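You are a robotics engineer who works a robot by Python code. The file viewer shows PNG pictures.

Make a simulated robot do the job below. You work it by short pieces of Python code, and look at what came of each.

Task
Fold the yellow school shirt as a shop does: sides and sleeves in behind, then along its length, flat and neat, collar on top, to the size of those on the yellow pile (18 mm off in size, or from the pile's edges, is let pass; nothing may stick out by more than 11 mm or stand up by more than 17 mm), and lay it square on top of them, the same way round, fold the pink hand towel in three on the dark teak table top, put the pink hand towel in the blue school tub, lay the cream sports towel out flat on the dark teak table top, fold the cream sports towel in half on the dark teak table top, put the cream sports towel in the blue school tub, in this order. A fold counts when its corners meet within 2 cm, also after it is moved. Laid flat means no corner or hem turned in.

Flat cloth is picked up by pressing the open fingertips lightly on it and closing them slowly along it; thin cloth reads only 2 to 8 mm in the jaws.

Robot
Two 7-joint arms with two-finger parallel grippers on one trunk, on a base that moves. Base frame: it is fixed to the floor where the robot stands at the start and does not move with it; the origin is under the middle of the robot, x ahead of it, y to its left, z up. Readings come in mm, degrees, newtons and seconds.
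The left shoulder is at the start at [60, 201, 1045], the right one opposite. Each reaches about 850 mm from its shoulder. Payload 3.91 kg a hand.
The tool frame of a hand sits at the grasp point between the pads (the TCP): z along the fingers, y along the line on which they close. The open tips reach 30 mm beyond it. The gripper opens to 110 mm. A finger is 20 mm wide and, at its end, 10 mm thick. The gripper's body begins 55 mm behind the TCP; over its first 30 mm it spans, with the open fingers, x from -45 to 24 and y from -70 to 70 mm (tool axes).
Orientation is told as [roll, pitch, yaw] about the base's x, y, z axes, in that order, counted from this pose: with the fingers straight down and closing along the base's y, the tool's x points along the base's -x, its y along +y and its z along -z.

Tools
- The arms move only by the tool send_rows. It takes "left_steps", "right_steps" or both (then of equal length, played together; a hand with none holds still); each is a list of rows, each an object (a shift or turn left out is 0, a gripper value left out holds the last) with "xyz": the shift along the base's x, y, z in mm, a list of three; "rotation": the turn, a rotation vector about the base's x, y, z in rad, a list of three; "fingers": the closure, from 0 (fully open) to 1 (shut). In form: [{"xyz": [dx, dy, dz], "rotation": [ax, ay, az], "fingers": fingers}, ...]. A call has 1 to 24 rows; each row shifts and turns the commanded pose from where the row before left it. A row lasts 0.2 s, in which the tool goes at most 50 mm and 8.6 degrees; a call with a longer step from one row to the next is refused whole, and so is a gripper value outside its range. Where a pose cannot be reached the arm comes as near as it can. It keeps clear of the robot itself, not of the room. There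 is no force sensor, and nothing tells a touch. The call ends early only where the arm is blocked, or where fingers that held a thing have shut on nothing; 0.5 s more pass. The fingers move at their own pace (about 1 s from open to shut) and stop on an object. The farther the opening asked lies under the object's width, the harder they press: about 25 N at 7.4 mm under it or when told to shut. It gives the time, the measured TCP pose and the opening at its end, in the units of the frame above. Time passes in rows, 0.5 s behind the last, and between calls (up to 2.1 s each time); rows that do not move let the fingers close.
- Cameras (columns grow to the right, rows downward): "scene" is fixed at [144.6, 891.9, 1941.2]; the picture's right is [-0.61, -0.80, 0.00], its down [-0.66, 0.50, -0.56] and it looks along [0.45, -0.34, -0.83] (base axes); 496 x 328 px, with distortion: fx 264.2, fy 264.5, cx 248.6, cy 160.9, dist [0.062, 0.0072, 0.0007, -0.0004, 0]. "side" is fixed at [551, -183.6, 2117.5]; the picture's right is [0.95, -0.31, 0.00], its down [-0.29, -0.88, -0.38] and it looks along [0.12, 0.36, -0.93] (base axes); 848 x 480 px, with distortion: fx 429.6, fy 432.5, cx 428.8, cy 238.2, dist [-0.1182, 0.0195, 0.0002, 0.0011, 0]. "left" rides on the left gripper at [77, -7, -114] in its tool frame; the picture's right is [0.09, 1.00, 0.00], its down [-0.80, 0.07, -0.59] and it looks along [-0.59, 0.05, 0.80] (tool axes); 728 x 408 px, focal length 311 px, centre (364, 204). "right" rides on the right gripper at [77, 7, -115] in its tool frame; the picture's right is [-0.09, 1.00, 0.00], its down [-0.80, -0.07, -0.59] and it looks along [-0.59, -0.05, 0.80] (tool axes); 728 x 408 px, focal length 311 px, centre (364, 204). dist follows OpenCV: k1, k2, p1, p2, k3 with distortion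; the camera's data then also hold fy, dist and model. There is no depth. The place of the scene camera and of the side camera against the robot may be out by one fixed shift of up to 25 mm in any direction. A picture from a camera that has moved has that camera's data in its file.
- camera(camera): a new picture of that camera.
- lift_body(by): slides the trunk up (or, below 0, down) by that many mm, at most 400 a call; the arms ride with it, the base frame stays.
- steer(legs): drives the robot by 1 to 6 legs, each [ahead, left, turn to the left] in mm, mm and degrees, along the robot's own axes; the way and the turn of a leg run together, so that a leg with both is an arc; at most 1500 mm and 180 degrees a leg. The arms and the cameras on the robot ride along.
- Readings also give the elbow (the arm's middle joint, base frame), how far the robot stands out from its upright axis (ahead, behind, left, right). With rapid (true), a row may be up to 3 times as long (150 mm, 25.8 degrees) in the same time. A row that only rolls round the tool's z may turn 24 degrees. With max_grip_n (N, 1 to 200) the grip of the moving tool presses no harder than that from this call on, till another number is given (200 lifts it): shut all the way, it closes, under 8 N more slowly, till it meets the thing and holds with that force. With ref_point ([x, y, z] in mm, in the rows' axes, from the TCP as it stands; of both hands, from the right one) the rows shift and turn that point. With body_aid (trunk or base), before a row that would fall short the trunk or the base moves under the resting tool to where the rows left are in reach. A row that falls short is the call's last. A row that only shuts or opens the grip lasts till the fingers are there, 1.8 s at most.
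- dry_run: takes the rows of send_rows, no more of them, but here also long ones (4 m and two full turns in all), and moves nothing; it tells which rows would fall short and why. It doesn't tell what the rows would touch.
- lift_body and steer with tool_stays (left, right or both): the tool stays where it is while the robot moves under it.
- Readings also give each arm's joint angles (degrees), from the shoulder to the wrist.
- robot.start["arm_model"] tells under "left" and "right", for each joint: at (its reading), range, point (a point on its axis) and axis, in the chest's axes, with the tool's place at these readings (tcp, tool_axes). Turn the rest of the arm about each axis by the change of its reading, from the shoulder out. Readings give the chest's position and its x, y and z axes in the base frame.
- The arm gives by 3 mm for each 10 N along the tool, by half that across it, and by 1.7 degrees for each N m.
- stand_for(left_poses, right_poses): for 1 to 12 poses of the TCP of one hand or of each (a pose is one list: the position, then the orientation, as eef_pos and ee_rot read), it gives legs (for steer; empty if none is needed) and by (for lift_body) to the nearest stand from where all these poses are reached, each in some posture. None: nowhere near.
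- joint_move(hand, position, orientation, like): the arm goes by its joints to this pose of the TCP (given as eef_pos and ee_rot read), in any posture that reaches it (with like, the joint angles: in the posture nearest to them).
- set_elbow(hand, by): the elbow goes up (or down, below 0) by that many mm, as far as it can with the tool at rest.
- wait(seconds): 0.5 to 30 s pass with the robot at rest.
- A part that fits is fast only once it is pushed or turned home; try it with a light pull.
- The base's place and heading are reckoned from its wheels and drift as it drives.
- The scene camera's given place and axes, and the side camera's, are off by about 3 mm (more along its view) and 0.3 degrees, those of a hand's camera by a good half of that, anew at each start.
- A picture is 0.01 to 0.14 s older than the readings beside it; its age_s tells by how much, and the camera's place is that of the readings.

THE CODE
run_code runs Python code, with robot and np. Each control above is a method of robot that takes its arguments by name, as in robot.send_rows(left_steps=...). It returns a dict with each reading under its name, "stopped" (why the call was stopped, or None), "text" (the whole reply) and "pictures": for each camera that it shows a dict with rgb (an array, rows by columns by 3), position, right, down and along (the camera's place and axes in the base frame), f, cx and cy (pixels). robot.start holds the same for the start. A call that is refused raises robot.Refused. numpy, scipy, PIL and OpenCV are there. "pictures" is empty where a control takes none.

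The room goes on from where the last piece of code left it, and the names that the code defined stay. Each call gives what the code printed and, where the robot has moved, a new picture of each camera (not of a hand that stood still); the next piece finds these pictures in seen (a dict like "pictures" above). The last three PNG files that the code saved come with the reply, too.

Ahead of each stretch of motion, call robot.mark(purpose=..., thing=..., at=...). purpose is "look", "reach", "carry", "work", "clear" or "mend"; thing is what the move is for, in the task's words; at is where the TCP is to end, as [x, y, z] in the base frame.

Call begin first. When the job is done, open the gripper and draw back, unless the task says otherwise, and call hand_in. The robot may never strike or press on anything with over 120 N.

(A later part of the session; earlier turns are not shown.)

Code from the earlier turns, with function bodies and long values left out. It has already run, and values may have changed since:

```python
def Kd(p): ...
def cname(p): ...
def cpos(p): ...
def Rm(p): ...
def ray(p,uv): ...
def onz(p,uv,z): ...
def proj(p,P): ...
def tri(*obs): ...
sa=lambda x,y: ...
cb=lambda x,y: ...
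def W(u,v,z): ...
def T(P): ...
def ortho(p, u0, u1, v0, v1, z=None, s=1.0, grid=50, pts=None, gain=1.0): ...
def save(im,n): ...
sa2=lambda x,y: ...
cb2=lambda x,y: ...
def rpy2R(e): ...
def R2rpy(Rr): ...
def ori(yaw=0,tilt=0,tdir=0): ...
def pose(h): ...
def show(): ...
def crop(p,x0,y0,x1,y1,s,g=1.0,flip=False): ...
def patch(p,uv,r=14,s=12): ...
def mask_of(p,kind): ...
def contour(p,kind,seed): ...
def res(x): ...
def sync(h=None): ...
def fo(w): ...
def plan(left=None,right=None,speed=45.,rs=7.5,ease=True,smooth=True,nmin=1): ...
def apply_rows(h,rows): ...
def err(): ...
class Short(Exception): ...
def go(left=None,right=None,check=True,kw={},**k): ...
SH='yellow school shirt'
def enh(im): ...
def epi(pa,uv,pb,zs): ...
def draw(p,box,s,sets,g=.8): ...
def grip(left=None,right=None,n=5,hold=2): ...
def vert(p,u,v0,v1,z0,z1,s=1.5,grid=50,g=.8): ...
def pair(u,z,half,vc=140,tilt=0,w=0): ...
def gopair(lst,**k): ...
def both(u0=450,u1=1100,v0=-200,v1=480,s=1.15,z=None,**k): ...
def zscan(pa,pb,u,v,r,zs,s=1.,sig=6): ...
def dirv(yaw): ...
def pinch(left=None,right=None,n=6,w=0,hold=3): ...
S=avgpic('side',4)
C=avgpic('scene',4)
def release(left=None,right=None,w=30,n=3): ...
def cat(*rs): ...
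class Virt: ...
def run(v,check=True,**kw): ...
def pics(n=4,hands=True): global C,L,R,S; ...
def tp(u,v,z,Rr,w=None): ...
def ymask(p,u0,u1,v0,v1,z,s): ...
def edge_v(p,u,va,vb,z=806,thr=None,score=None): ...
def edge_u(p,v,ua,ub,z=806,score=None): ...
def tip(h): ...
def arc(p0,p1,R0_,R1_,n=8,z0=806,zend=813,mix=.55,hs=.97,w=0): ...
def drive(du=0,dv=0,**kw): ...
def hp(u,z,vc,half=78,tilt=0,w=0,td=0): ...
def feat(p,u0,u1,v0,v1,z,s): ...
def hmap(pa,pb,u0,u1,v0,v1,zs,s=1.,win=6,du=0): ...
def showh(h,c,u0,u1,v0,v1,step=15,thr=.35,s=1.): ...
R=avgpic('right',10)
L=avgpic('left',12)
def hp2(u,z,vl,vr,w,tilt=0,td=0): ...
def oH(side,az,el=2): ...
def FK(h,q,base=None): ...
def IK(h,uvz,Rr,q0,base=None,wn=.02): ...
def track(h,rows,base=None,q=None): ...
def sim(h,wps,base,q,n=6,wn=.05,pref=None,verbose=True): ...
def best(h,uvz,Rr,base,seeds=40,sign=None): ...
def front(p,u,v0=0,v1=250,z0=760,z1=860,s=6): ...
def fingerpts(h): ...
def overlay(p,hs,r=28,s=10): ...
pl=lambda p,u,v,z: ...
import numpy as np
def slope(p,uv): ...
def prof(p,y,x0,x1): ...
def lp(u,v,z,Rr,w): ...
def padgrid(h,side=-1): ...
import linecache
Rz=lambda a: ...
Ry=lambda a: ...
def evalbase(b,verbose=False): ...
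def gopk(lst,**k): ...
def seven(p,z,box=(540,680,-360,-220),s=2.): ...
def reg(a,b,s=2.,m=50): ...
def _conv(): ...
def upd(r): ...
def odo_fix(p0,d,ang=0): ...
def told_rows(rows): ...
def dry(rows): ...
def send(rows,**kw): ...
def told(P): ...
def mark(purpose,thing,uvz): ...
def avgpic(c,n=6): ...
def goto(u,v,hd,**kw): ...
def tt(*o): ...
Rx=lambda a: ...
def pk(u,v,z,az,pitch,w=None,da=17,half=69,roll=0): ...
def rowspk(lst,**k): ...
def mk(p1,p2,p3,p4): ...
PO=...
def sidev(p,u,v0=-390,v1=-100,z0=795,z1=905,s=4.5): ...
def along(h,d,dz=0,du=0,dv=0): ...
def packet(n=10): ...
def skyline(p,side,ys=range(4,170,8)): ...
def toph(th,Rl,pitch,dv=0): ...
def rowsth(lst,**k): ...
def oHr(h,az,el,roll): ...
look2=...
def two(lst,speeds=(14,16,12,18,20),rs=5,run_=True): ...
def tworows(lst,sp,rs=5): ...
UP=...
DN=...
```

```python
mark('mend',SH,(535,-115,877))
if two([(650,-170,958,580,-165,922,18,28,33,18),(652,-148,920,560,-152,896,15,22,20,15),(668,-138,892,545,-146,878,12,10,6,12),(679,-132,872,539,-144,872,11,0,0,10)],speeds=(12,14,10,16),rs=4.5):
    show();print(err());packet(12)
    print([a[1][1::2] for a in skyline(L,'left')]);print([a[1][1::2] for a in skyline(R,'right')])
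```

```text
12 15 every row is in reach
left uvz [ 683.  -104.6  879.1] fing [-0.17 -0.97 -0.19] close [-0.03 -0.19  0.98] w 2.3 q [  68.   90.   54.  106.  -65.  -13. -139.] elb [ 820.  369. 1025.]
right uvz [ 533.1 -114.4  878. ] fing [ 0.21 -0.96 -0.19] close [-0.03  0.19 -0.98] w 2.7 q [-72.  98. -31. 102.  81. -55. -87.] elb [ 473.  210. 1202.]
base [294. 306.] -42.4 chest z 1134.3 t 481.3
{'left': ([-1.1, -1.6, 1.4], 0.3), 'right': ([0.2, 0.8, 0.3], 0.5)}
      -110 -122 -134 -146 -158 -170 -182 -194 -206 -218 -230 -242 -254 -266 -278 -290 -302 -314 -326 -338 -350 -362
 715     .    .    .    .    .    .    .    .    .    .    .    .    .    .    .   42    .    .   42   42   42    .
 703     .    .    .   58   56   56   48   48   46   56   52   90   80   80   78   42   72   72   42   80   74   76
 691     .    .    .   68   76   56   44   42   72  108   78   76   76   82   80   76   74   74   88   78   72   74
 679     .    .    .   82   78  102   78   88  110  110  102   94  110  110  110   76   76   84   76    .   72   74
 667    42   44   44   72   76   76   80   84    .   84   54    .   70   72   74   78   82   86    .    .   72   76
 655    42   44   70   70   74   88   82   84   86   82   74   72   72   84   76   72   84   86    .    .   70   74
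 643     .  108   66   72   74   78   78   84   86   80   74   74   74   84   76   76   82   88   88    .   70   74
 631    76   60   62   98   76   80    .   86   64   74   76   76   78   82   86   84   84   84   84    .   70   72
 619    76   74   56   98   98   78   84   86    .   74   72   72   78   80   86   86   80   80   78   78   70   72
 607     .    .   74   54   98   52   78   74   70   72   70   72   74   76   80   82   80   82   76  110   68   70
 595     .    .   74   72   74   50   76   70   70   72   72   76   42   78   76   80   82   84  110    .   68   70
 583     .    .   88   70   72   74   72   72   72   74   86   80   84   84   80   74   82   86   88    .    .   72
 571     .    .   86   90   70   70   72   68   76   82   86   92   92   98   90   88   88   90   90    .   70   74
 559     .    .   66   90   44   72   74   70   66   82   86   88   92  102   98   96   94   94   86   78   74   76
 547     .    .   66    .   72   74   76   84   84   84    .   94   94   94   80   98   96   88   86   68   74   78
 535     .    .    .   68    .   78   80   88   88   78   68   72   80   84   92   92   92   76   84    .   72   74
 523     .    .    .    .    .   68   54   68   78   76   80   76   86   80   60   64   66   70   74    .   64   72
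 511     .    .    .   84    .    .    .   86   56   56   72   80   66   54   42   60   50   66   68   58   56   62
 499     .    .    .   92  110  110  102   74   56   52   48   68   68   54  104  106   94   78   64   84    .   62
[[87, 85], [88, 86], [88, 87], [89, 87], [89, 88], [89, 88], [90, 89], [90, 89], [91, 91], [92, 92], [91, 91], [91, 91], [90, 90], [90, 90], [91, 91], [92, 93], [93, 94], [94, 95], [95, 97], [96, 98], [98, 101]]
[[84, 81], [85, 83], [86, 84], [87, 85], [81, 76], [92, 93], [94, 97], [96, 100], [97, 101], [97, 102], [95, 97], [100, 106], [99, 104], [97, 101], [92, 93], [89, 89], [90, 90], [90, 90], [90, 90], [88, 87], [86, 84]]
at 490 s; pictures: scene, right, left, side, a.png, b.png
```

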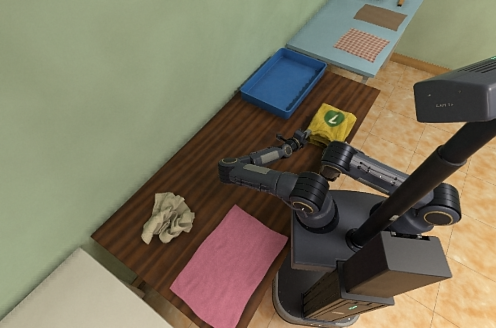

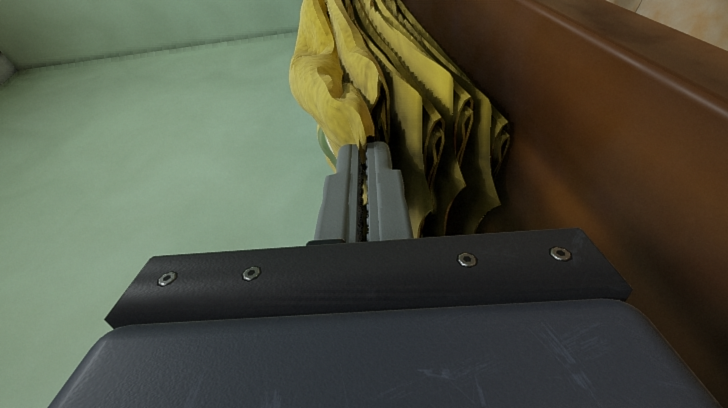

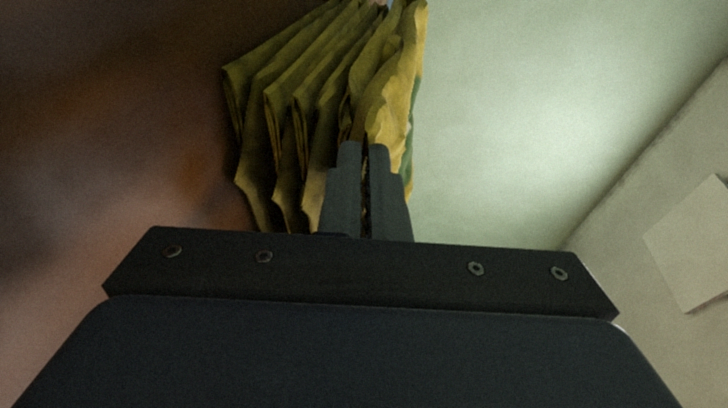

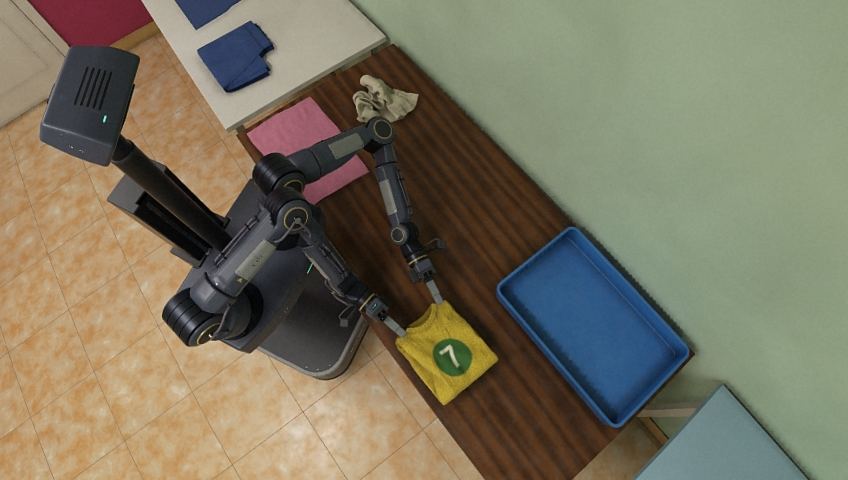

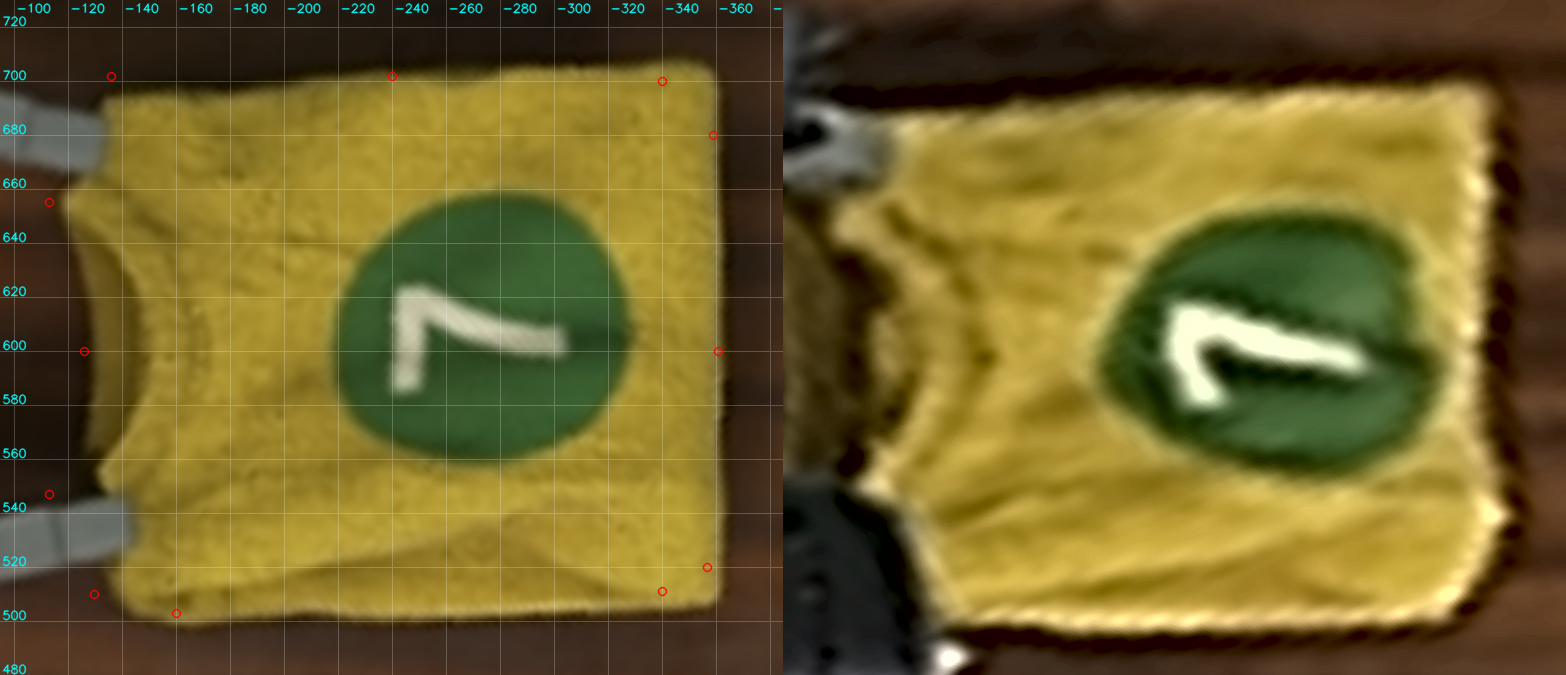

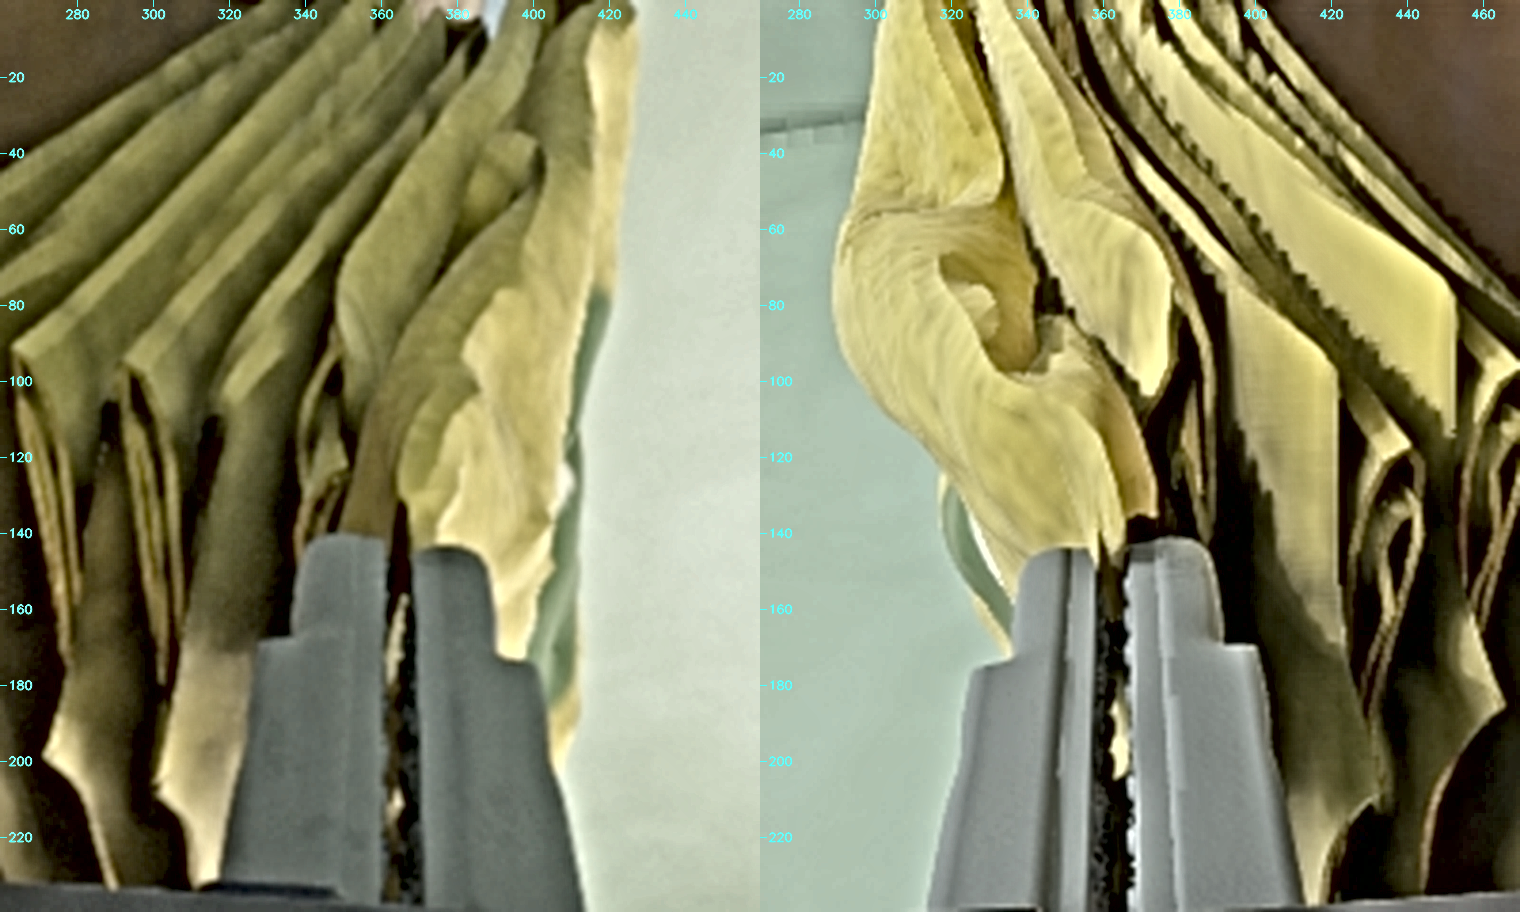

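```python
save(np.hstack([ortho(S,440,900,-760,-60,z=802,s=1.2,grid=50),ortho(C,440,900,-760,-60,z=802,s=1.2,grid=50)]),'a.png')
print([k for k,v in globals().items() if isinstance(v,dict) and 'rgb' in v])
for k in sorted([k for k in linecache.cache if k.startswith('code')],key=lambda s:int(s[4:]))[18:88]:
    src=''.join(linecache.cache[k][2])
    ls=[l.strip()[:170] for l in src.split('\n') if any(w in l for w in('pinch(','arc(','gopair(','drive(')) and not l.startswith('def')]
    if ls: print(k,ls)
```

```text
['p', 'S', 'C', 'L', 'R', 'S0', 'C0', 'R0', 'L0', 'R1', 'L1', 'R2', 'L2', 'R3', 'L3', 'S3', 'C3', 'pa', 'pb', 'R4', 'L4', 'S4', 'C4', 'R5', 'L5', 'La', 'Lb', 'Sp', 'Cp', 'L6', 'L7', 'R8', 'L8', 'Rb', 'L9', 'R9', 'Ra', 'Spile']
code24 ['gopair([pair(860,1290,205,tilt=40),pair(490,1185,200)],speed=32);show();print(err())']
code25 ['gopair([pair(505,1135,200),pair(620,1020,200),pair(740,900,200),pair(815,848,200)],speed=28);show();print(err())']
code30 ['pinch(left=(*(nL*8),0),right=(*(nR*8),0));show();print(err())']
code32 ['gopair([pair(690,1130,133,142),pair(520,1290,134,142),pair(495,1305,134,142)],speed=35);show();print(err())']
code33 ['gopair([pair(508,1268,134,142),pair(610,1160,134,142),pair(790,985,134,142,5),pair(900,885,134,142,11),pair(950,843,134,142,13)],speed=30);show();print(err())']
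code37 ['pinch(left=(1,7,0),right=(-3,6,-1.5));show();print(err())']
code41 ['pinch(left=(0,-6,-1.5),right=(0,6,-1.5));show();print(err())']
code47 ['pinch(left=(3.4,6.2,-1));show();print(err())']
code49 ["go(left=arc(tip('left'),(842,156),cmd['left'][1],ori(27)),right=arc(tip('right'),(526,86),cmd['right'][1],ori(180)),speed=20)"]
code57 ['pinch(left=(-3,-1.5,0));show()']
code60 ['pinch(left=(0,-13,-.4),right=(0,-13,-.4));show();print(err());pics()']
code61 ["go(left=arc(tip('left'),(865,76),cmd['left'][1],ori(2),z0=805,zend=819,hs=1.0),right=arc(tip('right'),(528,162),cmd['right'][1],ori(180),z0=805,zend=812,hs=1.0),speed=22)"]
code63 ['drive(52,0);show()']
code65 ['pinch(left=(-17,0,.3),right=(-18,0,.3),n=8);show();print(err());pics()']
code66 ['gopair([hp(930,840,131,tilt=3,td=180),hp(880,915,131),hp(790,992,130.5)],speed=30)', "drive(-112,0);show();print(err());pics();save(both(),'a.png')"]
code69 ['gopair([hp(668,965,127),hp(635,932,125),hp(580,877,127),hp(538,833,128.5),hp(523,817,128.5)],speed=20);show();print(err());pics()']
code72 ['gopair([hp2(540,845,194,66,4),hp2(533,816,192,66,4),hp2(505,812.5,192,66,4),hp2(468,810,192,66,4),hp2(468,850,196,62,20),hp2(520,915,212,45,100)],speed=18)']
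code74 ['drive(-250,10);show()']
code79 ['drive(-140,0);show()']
at 490 s; pictures: a.png
```

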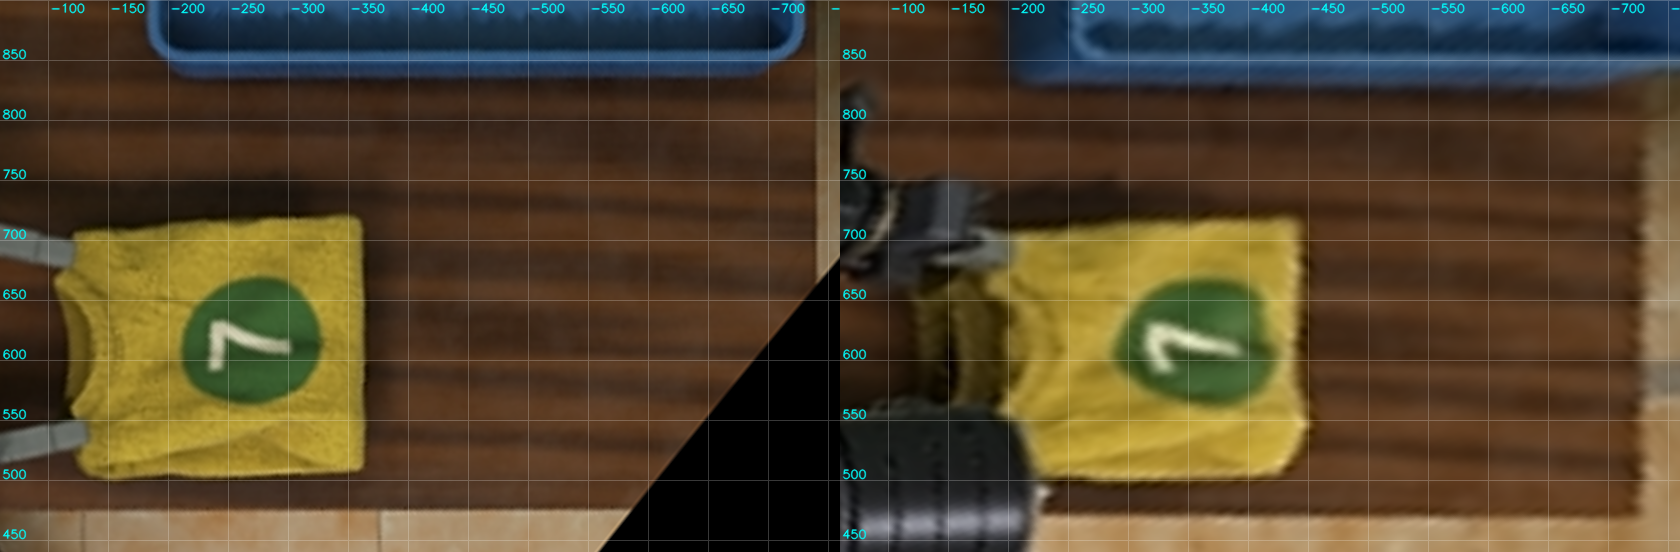

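```python
ims=[]
for n in['S3','S4','Sp']:
    ims.append(ortho(globals()[n],450,1050,-200,450,s=.8,grid=100))
save(np.hstack(ims),'a.png')
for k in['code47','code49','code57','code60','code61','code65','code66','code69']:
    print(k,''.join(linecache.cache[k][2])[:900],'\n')
```

```text
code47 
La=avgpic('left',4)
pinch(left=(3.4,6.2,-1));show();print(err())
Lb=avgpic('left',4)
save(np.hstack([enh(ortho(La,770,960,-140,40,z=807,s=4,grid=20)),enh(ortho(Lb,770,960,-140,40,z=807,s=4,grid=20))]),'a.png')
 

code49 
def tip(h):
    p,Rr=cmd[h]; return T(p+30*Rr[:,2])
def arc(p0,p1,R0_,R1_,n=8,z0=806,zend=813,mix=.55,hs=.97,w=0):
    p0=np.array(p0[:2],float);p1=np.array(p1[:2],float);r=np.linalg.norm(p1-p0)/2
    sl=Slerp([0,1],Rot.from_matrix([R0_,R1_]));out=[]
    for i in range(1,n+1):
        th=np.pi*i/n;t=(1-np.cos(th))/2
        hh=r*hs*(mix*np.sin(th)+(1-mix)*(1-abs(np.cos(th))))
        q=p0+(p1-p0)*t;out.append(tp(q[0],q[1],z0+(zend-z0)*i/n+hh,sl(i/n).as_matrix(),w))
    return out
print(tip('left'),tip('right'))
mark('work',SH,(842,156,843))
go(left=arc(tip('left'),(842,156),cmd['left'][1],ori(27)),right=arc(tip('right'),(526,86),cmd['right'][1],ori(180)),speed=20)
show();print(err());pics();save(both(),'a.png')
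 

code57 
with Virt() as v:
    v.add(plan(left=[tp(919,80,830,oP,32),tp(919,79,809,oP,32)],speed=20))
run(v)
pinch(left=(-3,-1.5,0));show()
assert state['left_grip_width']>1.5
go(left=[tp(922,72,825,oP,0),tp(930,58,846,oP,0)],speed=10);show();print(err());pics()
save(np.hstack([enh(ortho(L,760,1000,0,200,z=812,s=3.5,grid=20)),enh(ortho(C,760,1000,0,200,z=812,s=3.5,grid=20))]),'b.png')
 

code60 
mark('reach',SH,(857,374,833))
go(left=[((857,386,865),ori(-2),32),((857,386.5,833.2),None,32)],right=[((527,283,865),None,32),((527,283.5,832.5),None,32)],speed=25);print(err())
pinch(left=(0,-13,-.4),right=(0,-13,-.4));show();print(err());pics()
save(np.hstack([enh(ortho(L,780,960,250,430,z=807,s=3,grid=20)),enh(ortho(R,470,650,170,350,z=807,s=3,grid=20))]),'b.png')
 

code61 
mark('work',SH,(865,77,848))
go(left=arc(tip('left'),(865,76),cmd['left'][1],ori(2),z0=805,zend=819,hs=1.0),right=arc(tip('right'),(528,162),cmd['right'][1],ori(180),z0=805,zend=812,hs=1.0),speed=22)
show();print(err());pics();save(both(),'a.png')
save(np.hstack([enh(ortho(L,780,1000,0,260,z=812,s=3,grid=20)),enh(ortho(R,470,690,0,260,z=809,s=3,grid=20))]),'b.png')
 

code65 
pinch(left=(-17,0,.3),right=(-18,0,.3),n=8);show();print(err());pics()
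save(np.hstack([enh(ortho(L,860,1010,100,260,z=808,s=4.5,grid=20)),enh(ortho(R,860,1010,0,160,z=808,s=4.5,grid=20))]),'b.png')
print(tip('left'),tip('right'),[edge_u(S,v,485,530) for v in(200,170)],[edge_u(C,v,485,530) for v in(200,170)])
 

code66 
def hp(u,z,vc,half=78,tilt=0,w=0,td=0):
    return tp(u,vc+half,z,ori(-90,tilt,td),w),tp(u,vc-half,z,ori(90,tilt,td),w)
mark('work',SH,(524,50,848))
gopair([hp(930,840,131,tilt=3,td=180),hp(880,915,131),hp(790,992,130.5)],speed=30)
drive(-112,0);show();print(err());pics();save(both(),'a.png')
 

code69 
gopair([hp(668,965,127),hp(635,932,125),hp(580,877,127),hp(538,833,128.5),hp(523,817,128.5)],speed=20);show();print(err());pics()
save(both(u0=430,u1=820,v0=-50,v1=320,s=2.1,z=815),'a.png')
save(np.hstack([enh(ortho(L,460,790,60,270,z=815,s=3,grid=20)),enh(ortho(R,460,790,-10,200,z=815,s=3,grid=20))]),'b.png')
at 490 s; pictures: a.png
```

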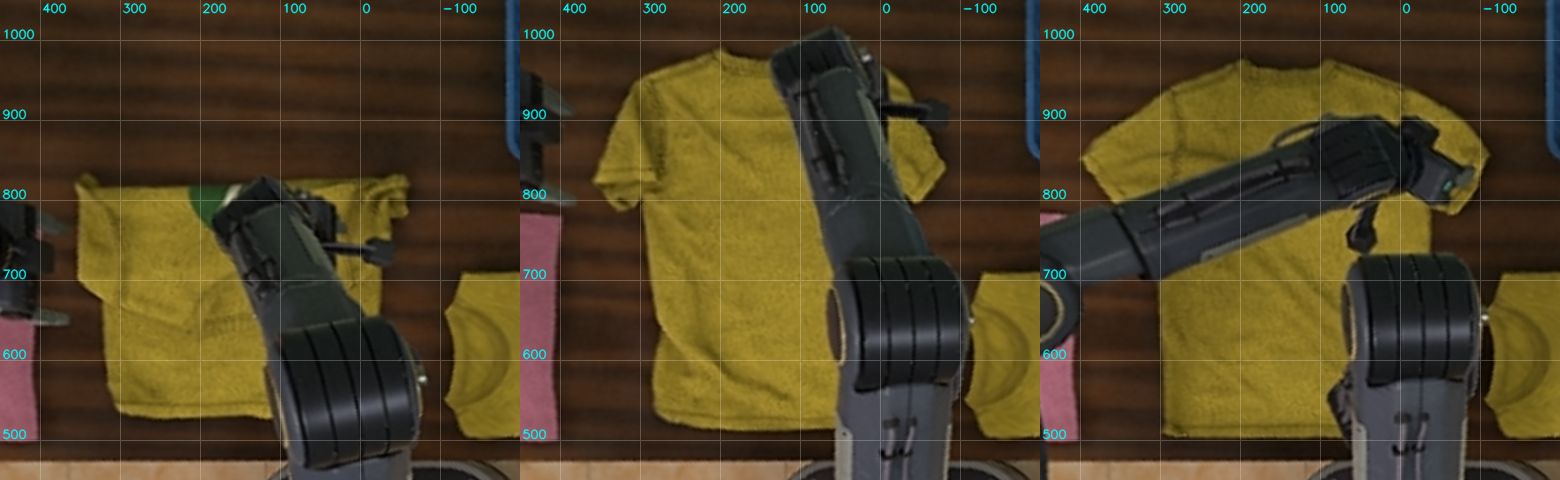

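```python
mark('mend',SH,(535,-115,877))
if two([(668,-140,915,528,-152,918,14,5,-8,10),(652,-160,965,514,-176,978,20,12,-18,10)],speeds=(14,12,16,18),rs=4.5):
    show();print(err());pics(5)
    box=(470,740,-400,-80)
    save(np.hstack([ortho(S,*box,z=890,s=2.4,grid=20,pts=PO),enh(crop(R,260,0,620,260,648/260,.7))[:648]]),'a.png')
```

```text
14 10 every row is in reach
left uvz [ 655.5 -133.3  976.8] fing [-0.16 -0.93 -0.34] close [ 0.14 -0.36  0.92] w 2.3 q [  47.   62.   48.  114.  -24.  -22. -135.] elb [ 826.  287. 1207.]
right uvz [ 508.4 -147.5  988.4] fing [ 0.2  -0.92 -0.34] close [-0.37  0.25 -0.89] w 2.6 q [ -74.   75.  -42.  115.   71.  -39. -111.] elb [ 421.  198. 1326.]
base [294. 306.] -42.4 chest z 1134.6 t 492.7
{'left': ([-1.4, -1.0, 1.5], 0.2), 'right': ([0.3, 1.0, 0.1], 0.1)}
at 493 s; pictures: scene, right, left, side, a.png
```

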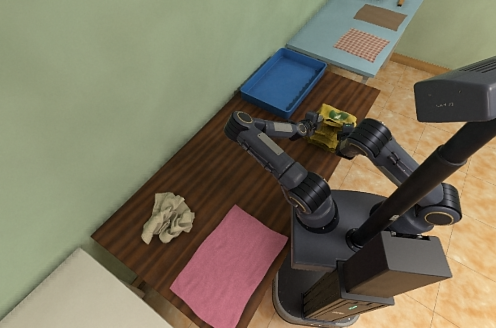

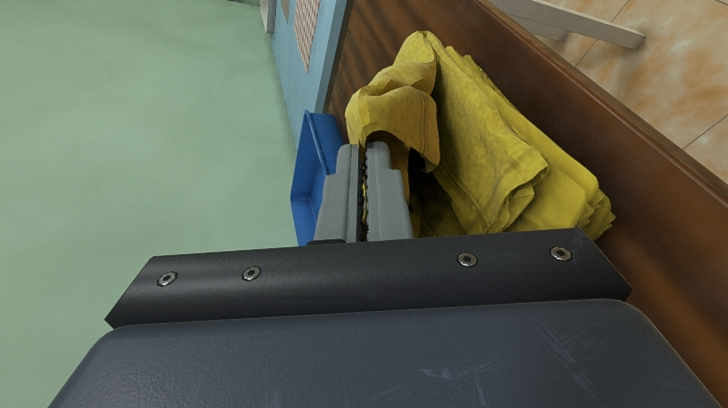

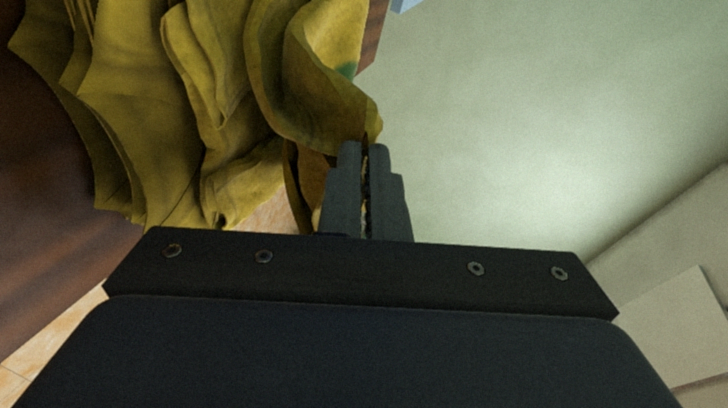

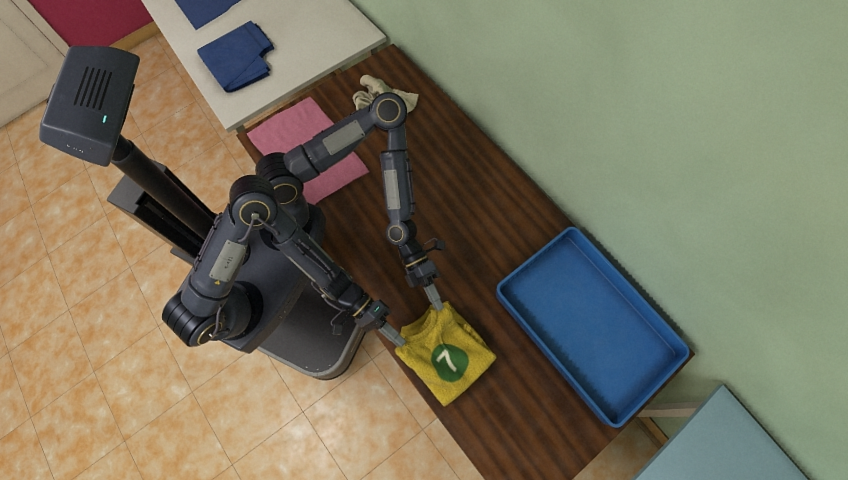

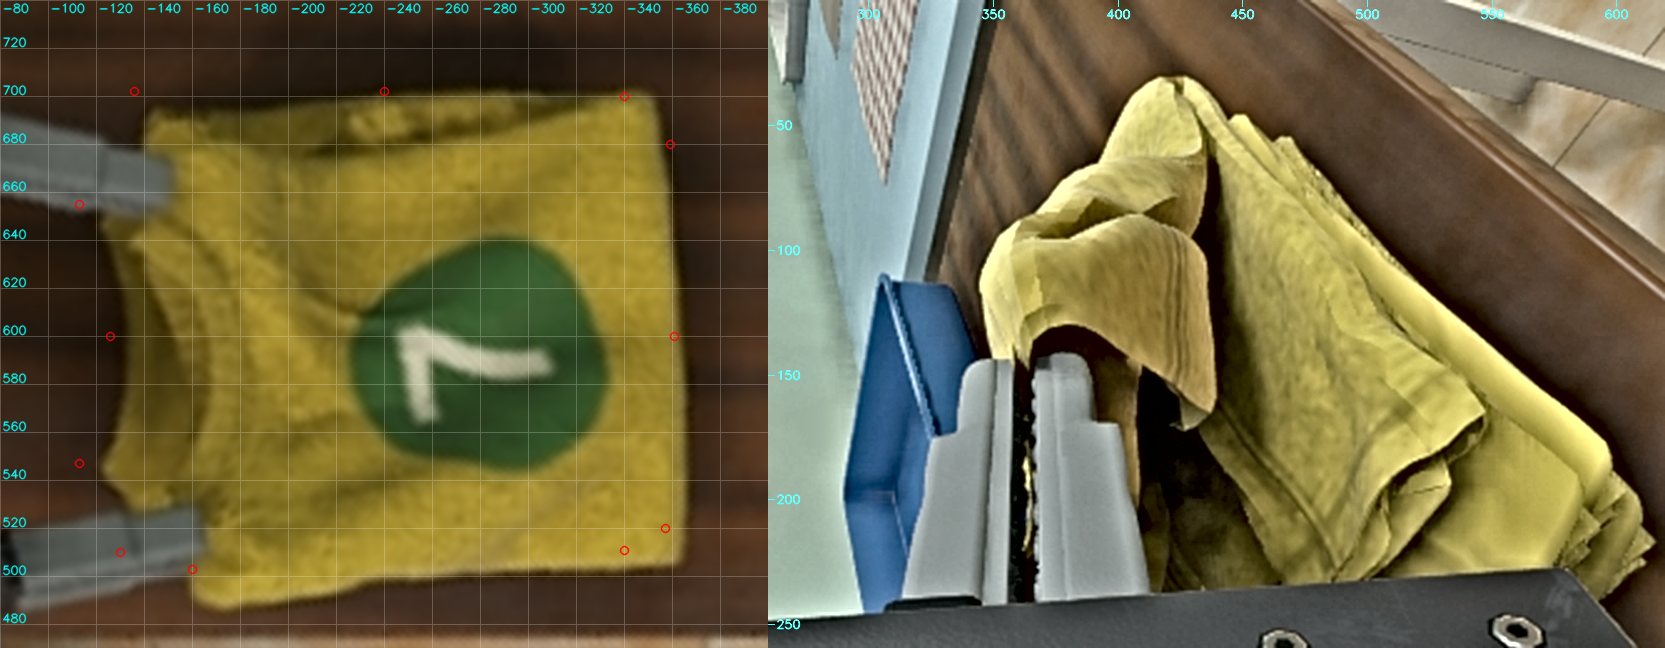

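```python
if two([(661,-144,925,521,-157,932,16,8,-10,10),(673,-134,890,532,-146,890,12,2,-3,10),(679,-132,872,538,-144,872,11,0,0,10)],speeds=(12,14,10,16),rs=4.5):
    show();print(err());packet(12)
    print([a[1][1::2] for a in skyline(L,'left')]);print([a[1][1::2] for a in skyline(R,'right')])
```

```text
12 11 every row is in reach
left uvz [ 682.6 -104.3  879.2] fing [-0.17 -0.97 -0.19] close [-0.03 -0.19  0.98] w 2.3 q [  68.   91.   54.  106.  -65.  -13. -140.] elb [ 819.  369. 1024.]
right uvz [ 531.5 -114.2  877.7] fing [ 0.21 -0.96 -0.19] close [-0.04  0.19 -0.98] w 2.6 q [-71.  98. -31. 102.  81. -55. -87.] elb [ 473.  208. 1203.]
base [294. 306.] -42.4 chest z 1135.4 t 495.5
{'left': ([-1.5, -1.3, 1.5], 0.2), 'right': ([-0.4, 1.1, -0.0], 0.4)}
      -110 -122 -134 -146 -158 -170 -182 -194 -206 -218 -230 -242 -254 -266 -278 -290 -302 -314 -326 -338 -350 -362
 715     .    .    .    .    .    .    .    .    .    .    .    .   42   42   42   42    .    .    .   42   50    .
 703     .    .    .   54   52   42   42   42   42   48   42   84   72   74   44   60   60   62   76   74   74   74
 691     .    .    .   70   68   54   52   52   70   62  100   90   70   78   86   68   62   70   80   74   70   74
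 679     .    .    .   76   72   76   74   74   98   72   74   74   84   86   88   84   80   78    .  110   70    .
 667    42   44   44   74   76   44   58   74   74   88   90   96   80   76    .   80   80   86   78    .   70   74
 655    42   42   72   70   70   76    .   58    .   74   78   70   72   68   76   82   86   84  108    .   70   74
 643     .  100  102   70   70   76    .   50   80   78   78   76   74   82   78   74   86   86   80    .   68   74
 631    60   62  110   78   76   76   86    .   76   76   80   78   76   84   82   82   80  102   82    .   68   72
 619    60   60  108    .   72   76   86   86   56   78   82   80   80   78   82   78   62   70   70   72   68   70
 607     .    .  110   72   72   72   72   74   76   80  106   72   72   74   76   72   76   72   72    .   66   68
 595     .    .  110   44   72   70   72   72   72   42  102   72   72   70   68   74   76   80  108    .   66   68
 583     .    .   86   70   70   72   74   86   82   82  104   52   52   86   84   74   60   80   82   80   66   68
 571     .    .   86   70   70   72   60   74   78   82   82   84   84   88   86   84   82   82   82   98   66   68
 559     .    .   68   90   68   70   72   74   76   78   80   82   90   90   86   84   84   86   82    .   64   68
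 547     .    .   74   86   52    .   72   74   78   82   78   84   86   90   90   88   90   88   80   74   66   68
 535     .    .    .   68    .   78   74   86   80    .   92   92   90   90   92   92   92   82    .   82   64   68
 523     .    .    .   84   66   78   80   82   84    .    .   90   90   88   54   54   76   78   56   42   62   66
 511     .    .    .   84  108    .   84   86   84   74   62   70   66   70  104   92   82   70   58   58   54   58
 499     .    .    .    .  110   90   84   82   96   74   76   74   80   84  104  106   82   84   72   60    .   60
[[85, 82], [86, 83], [86, 84], [87, 84], [87, 85], [88, 86], [88, 86], [88, 87], [89, 88], [90, 89], [91, 91], [91, 90], [90, 90], [89, 88], [89, 88], [89, 87], [90, 89], [90, 90], [91, 92], [92, 93], [93, 93]]
[[81, 75], [83, 79], [83, 80], [85, 83], [86, 83], [87, 86], [89, 88], [92, 93], [93, 95], [93, 95], [92, 93], [91, 92], [91, 92], [90, 90], [89, 88], [88, 87], [88, 88], [90, 90], [89, 89], [87, 86], [87, 85]]
at 496 s; pictures: scene, right, left, side, a.png, b.png
```

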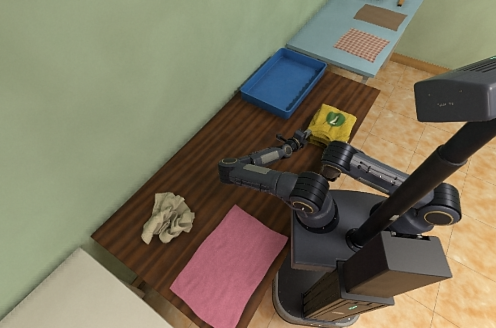

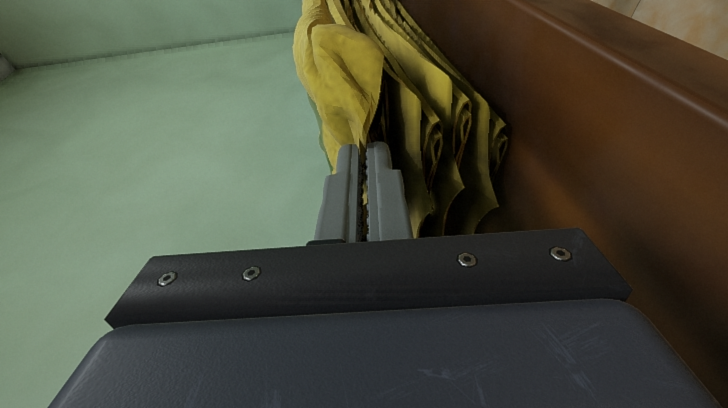

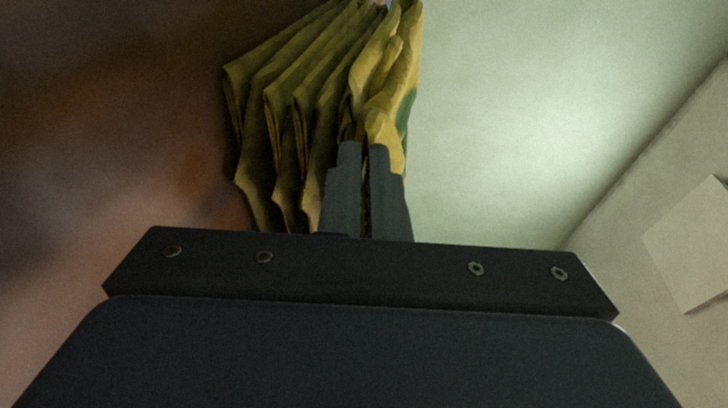

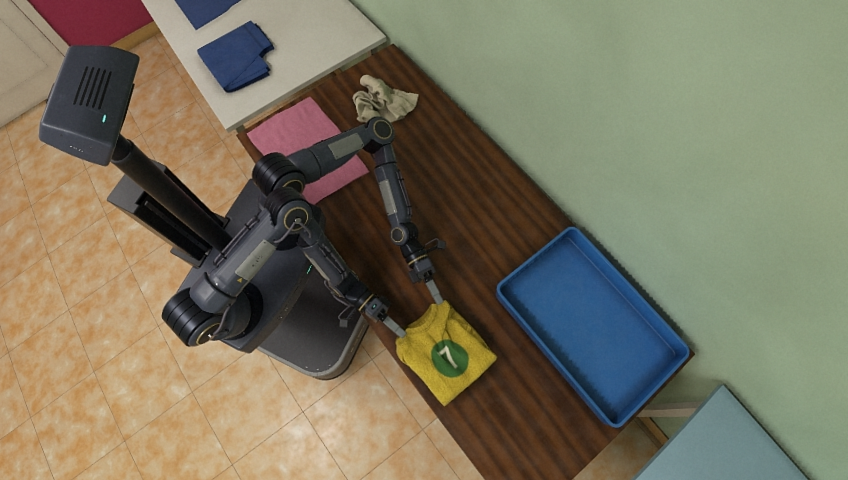

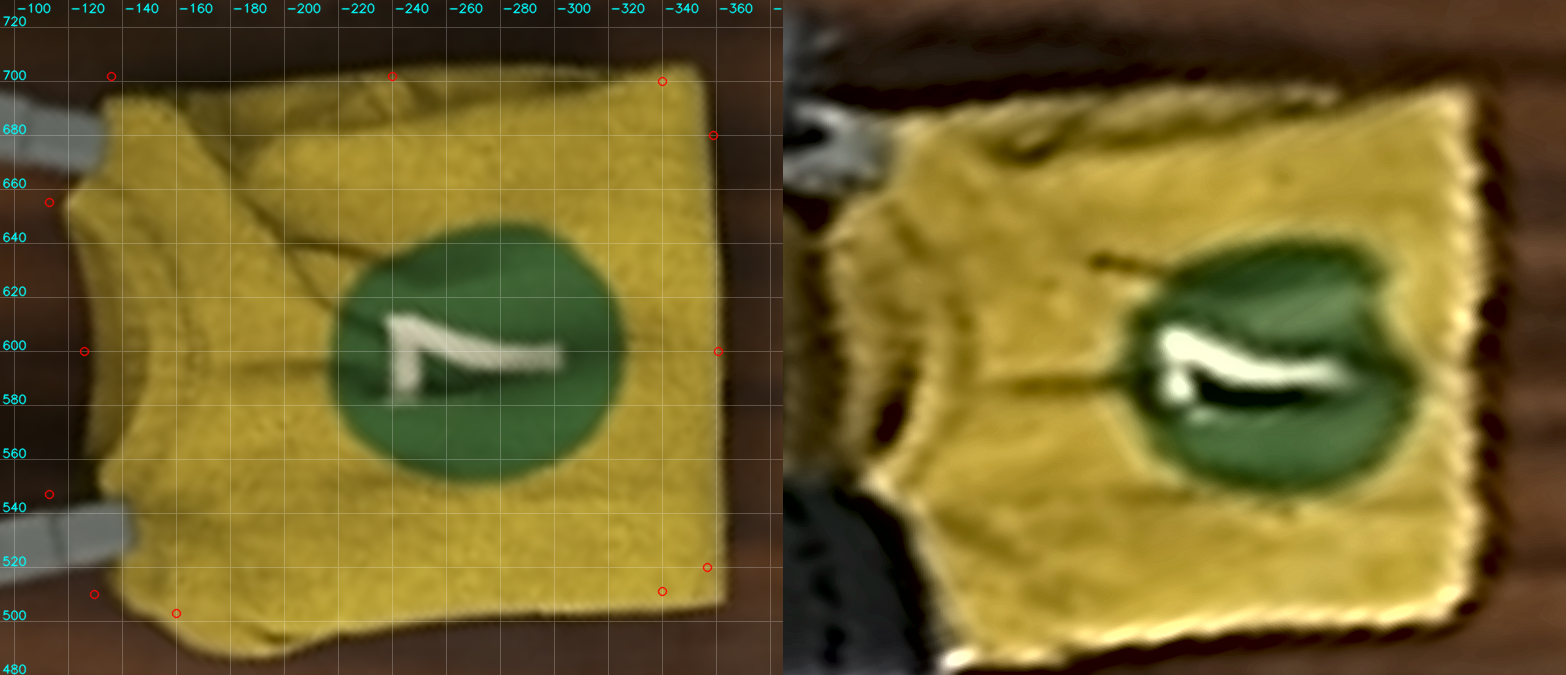

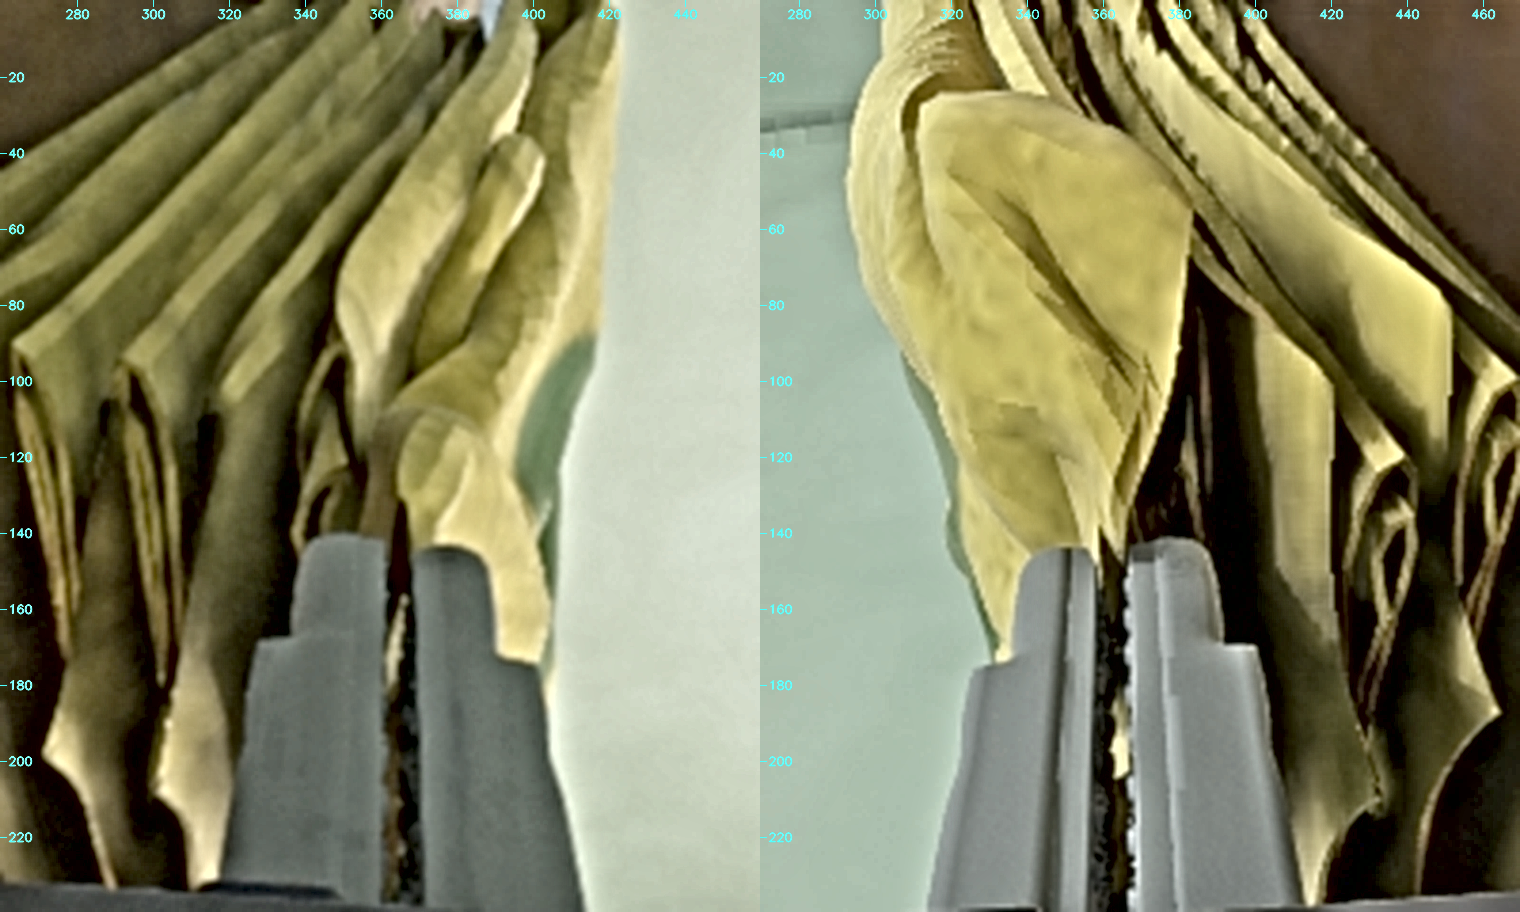

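```python
if two([(684,-140,915,552,-152,912,14,8,15,11),(692,-156,958,566,-170,950,19,14,26,13),(686,-141,918,562,-154,912,15,12,24,12),(681,-134,888,550,-146,886,12,4,10,11),(679,-132,872,539,-144,872,11,0,0,10)],speeds=(14,12,16,13),rs=5):
    show();print(err());packet(12)
    print([a[1][1::2] for a in skyline(L,'left')]);print([a[1][1::2] for a in skyline(R,'right')])
```

```text
14 16 every row is in reach
left uvz [ 682.8 -104.1  879.2] fing [-0.17 -0.97 -0.19] close [-0.03 -0.19  0.98] w 2.3 q [  68.   92.   56.  106.  -63.  -12. -142.] elb [ 818.  373. 1018.]
right uvz [ 532.8 -114.4  878.2] fing [ 0.21 -0.96 -0.19] close [-0.03  0.18 -0.98] w 2.7 q [-71.  98. -31. 101.  81. -56. -87.] elb [ 473.  208. 1202.]
base [294. 306.] -42.4 chest z 1134.5 t 499.3
{'left': ([-1.3, -1.1, 1.5], 0.2), 'right': ([-0.1, 0.8, 0.5], 0.4)}
      -110 -122 -134 -146 -158 -170 -182 -194 -206 -218 -230 -242 -254 -266 -278 -290 -302 -314 -326 -338 -350 -362
 715     .    .    .    .    .    .    .    .    .    .    .    .    .    .   42   42    .    .    .   42   42    .
 703     .    .    .   60   56   42   58   50   48   68   62   58   64   42   42   72   60   60   82   72   70   78
 691     .    .    .   62   80   68   56   58   76   86   66   62   54   76   78   62   58   46   80  110   70   72
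 679     .    .    .   78   78    .    .   72   94   90   80  110   78   80   80   80   78   78    .    .   70   72
 667    56   58    .   74   76   96   54   76  106  110   70   72   62   62   60   82   82   82    .    .   70   74
 655    42   42   70   70   72   76   74   74   74   76   76   72   72   78   80   80   84   88    .    .   68   72
 643     .  100   70   70   70   80   84   70   78   80   76   74   76   86   80   76   82   86   84    .   66   68
 631    60   62   68   98   78   80   84   82   80   78   80   80   78  100   74   82   82    .   80    .   64   66
 619    62   84   88    .   76   76   82   84    .   76   80   70   72   72   72   74   66  110   68   70   62   64
 607     .    .   64   42   96   76   74   74   66   70   64   66   66   66   70   74   74   76  104   68   64   64
 595     .    .   88   68   70   72   74   74   64   98   62   66   46   64   62   70   74   76  106    .    .   64
 583     .    .   86   70   70   70   70   74   74   76   78   76   78   82   70   68   74   76   78   78   64   64
 571     .    .   86   90   44   70   70   80   76   76   78   78   84   84   84   76   80   80   80   58   62   64
 559     .    .   66   90   66   70   72   74   64   74   74   80   86   90   84   84   84   84   80   92   64   64
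 547     .    .   70    .   70   70   70   72   68   68   76   82   82   88   88   88   88   82   78   58   62   66
 535     .    .    .   68    .   68   86   82   78   82   86   86   90   88   88  102    .   78   78    .   64   66
 523     .    .    .   82   62   80   76   80   82   84   90   88   86   86   58   60   76   76   56   42   62   64
 511     .    .    .   86  108   80   82   84  104   70   60   66   52   54   42   42   42   68   56   42   52   58
 499     .    .    .    .   92   90   82  110   46   66   70   82  110   68  106   94   82   82   70   72    .   58
[[84, 81], [86, 82], [86, 83], [87, 84], [87, 85], [87, 85], [88, 86], [89, 87], [90, 88], [90, 89], [90, 89], [90, 88], [88, 87], [87, 84], [85, 82], [87, 84], [88, 86], [89, 87], [90, 89], [91, 91], [92, 93]]
[[79, 74], [82, 78], [85, 83], [85, 82], [87, 86], [88, 87], [89, 89], [90, 90], [92, 93], [92, 93], [91, 92], [89, 89], [88, 88], [87, 86], [86, 84], [86, 84], [88, 88], [89, 88], [89, 88], [87, 86], [87, 86]]
at 503 s; pictures: scene, side, a.png, b.png
```

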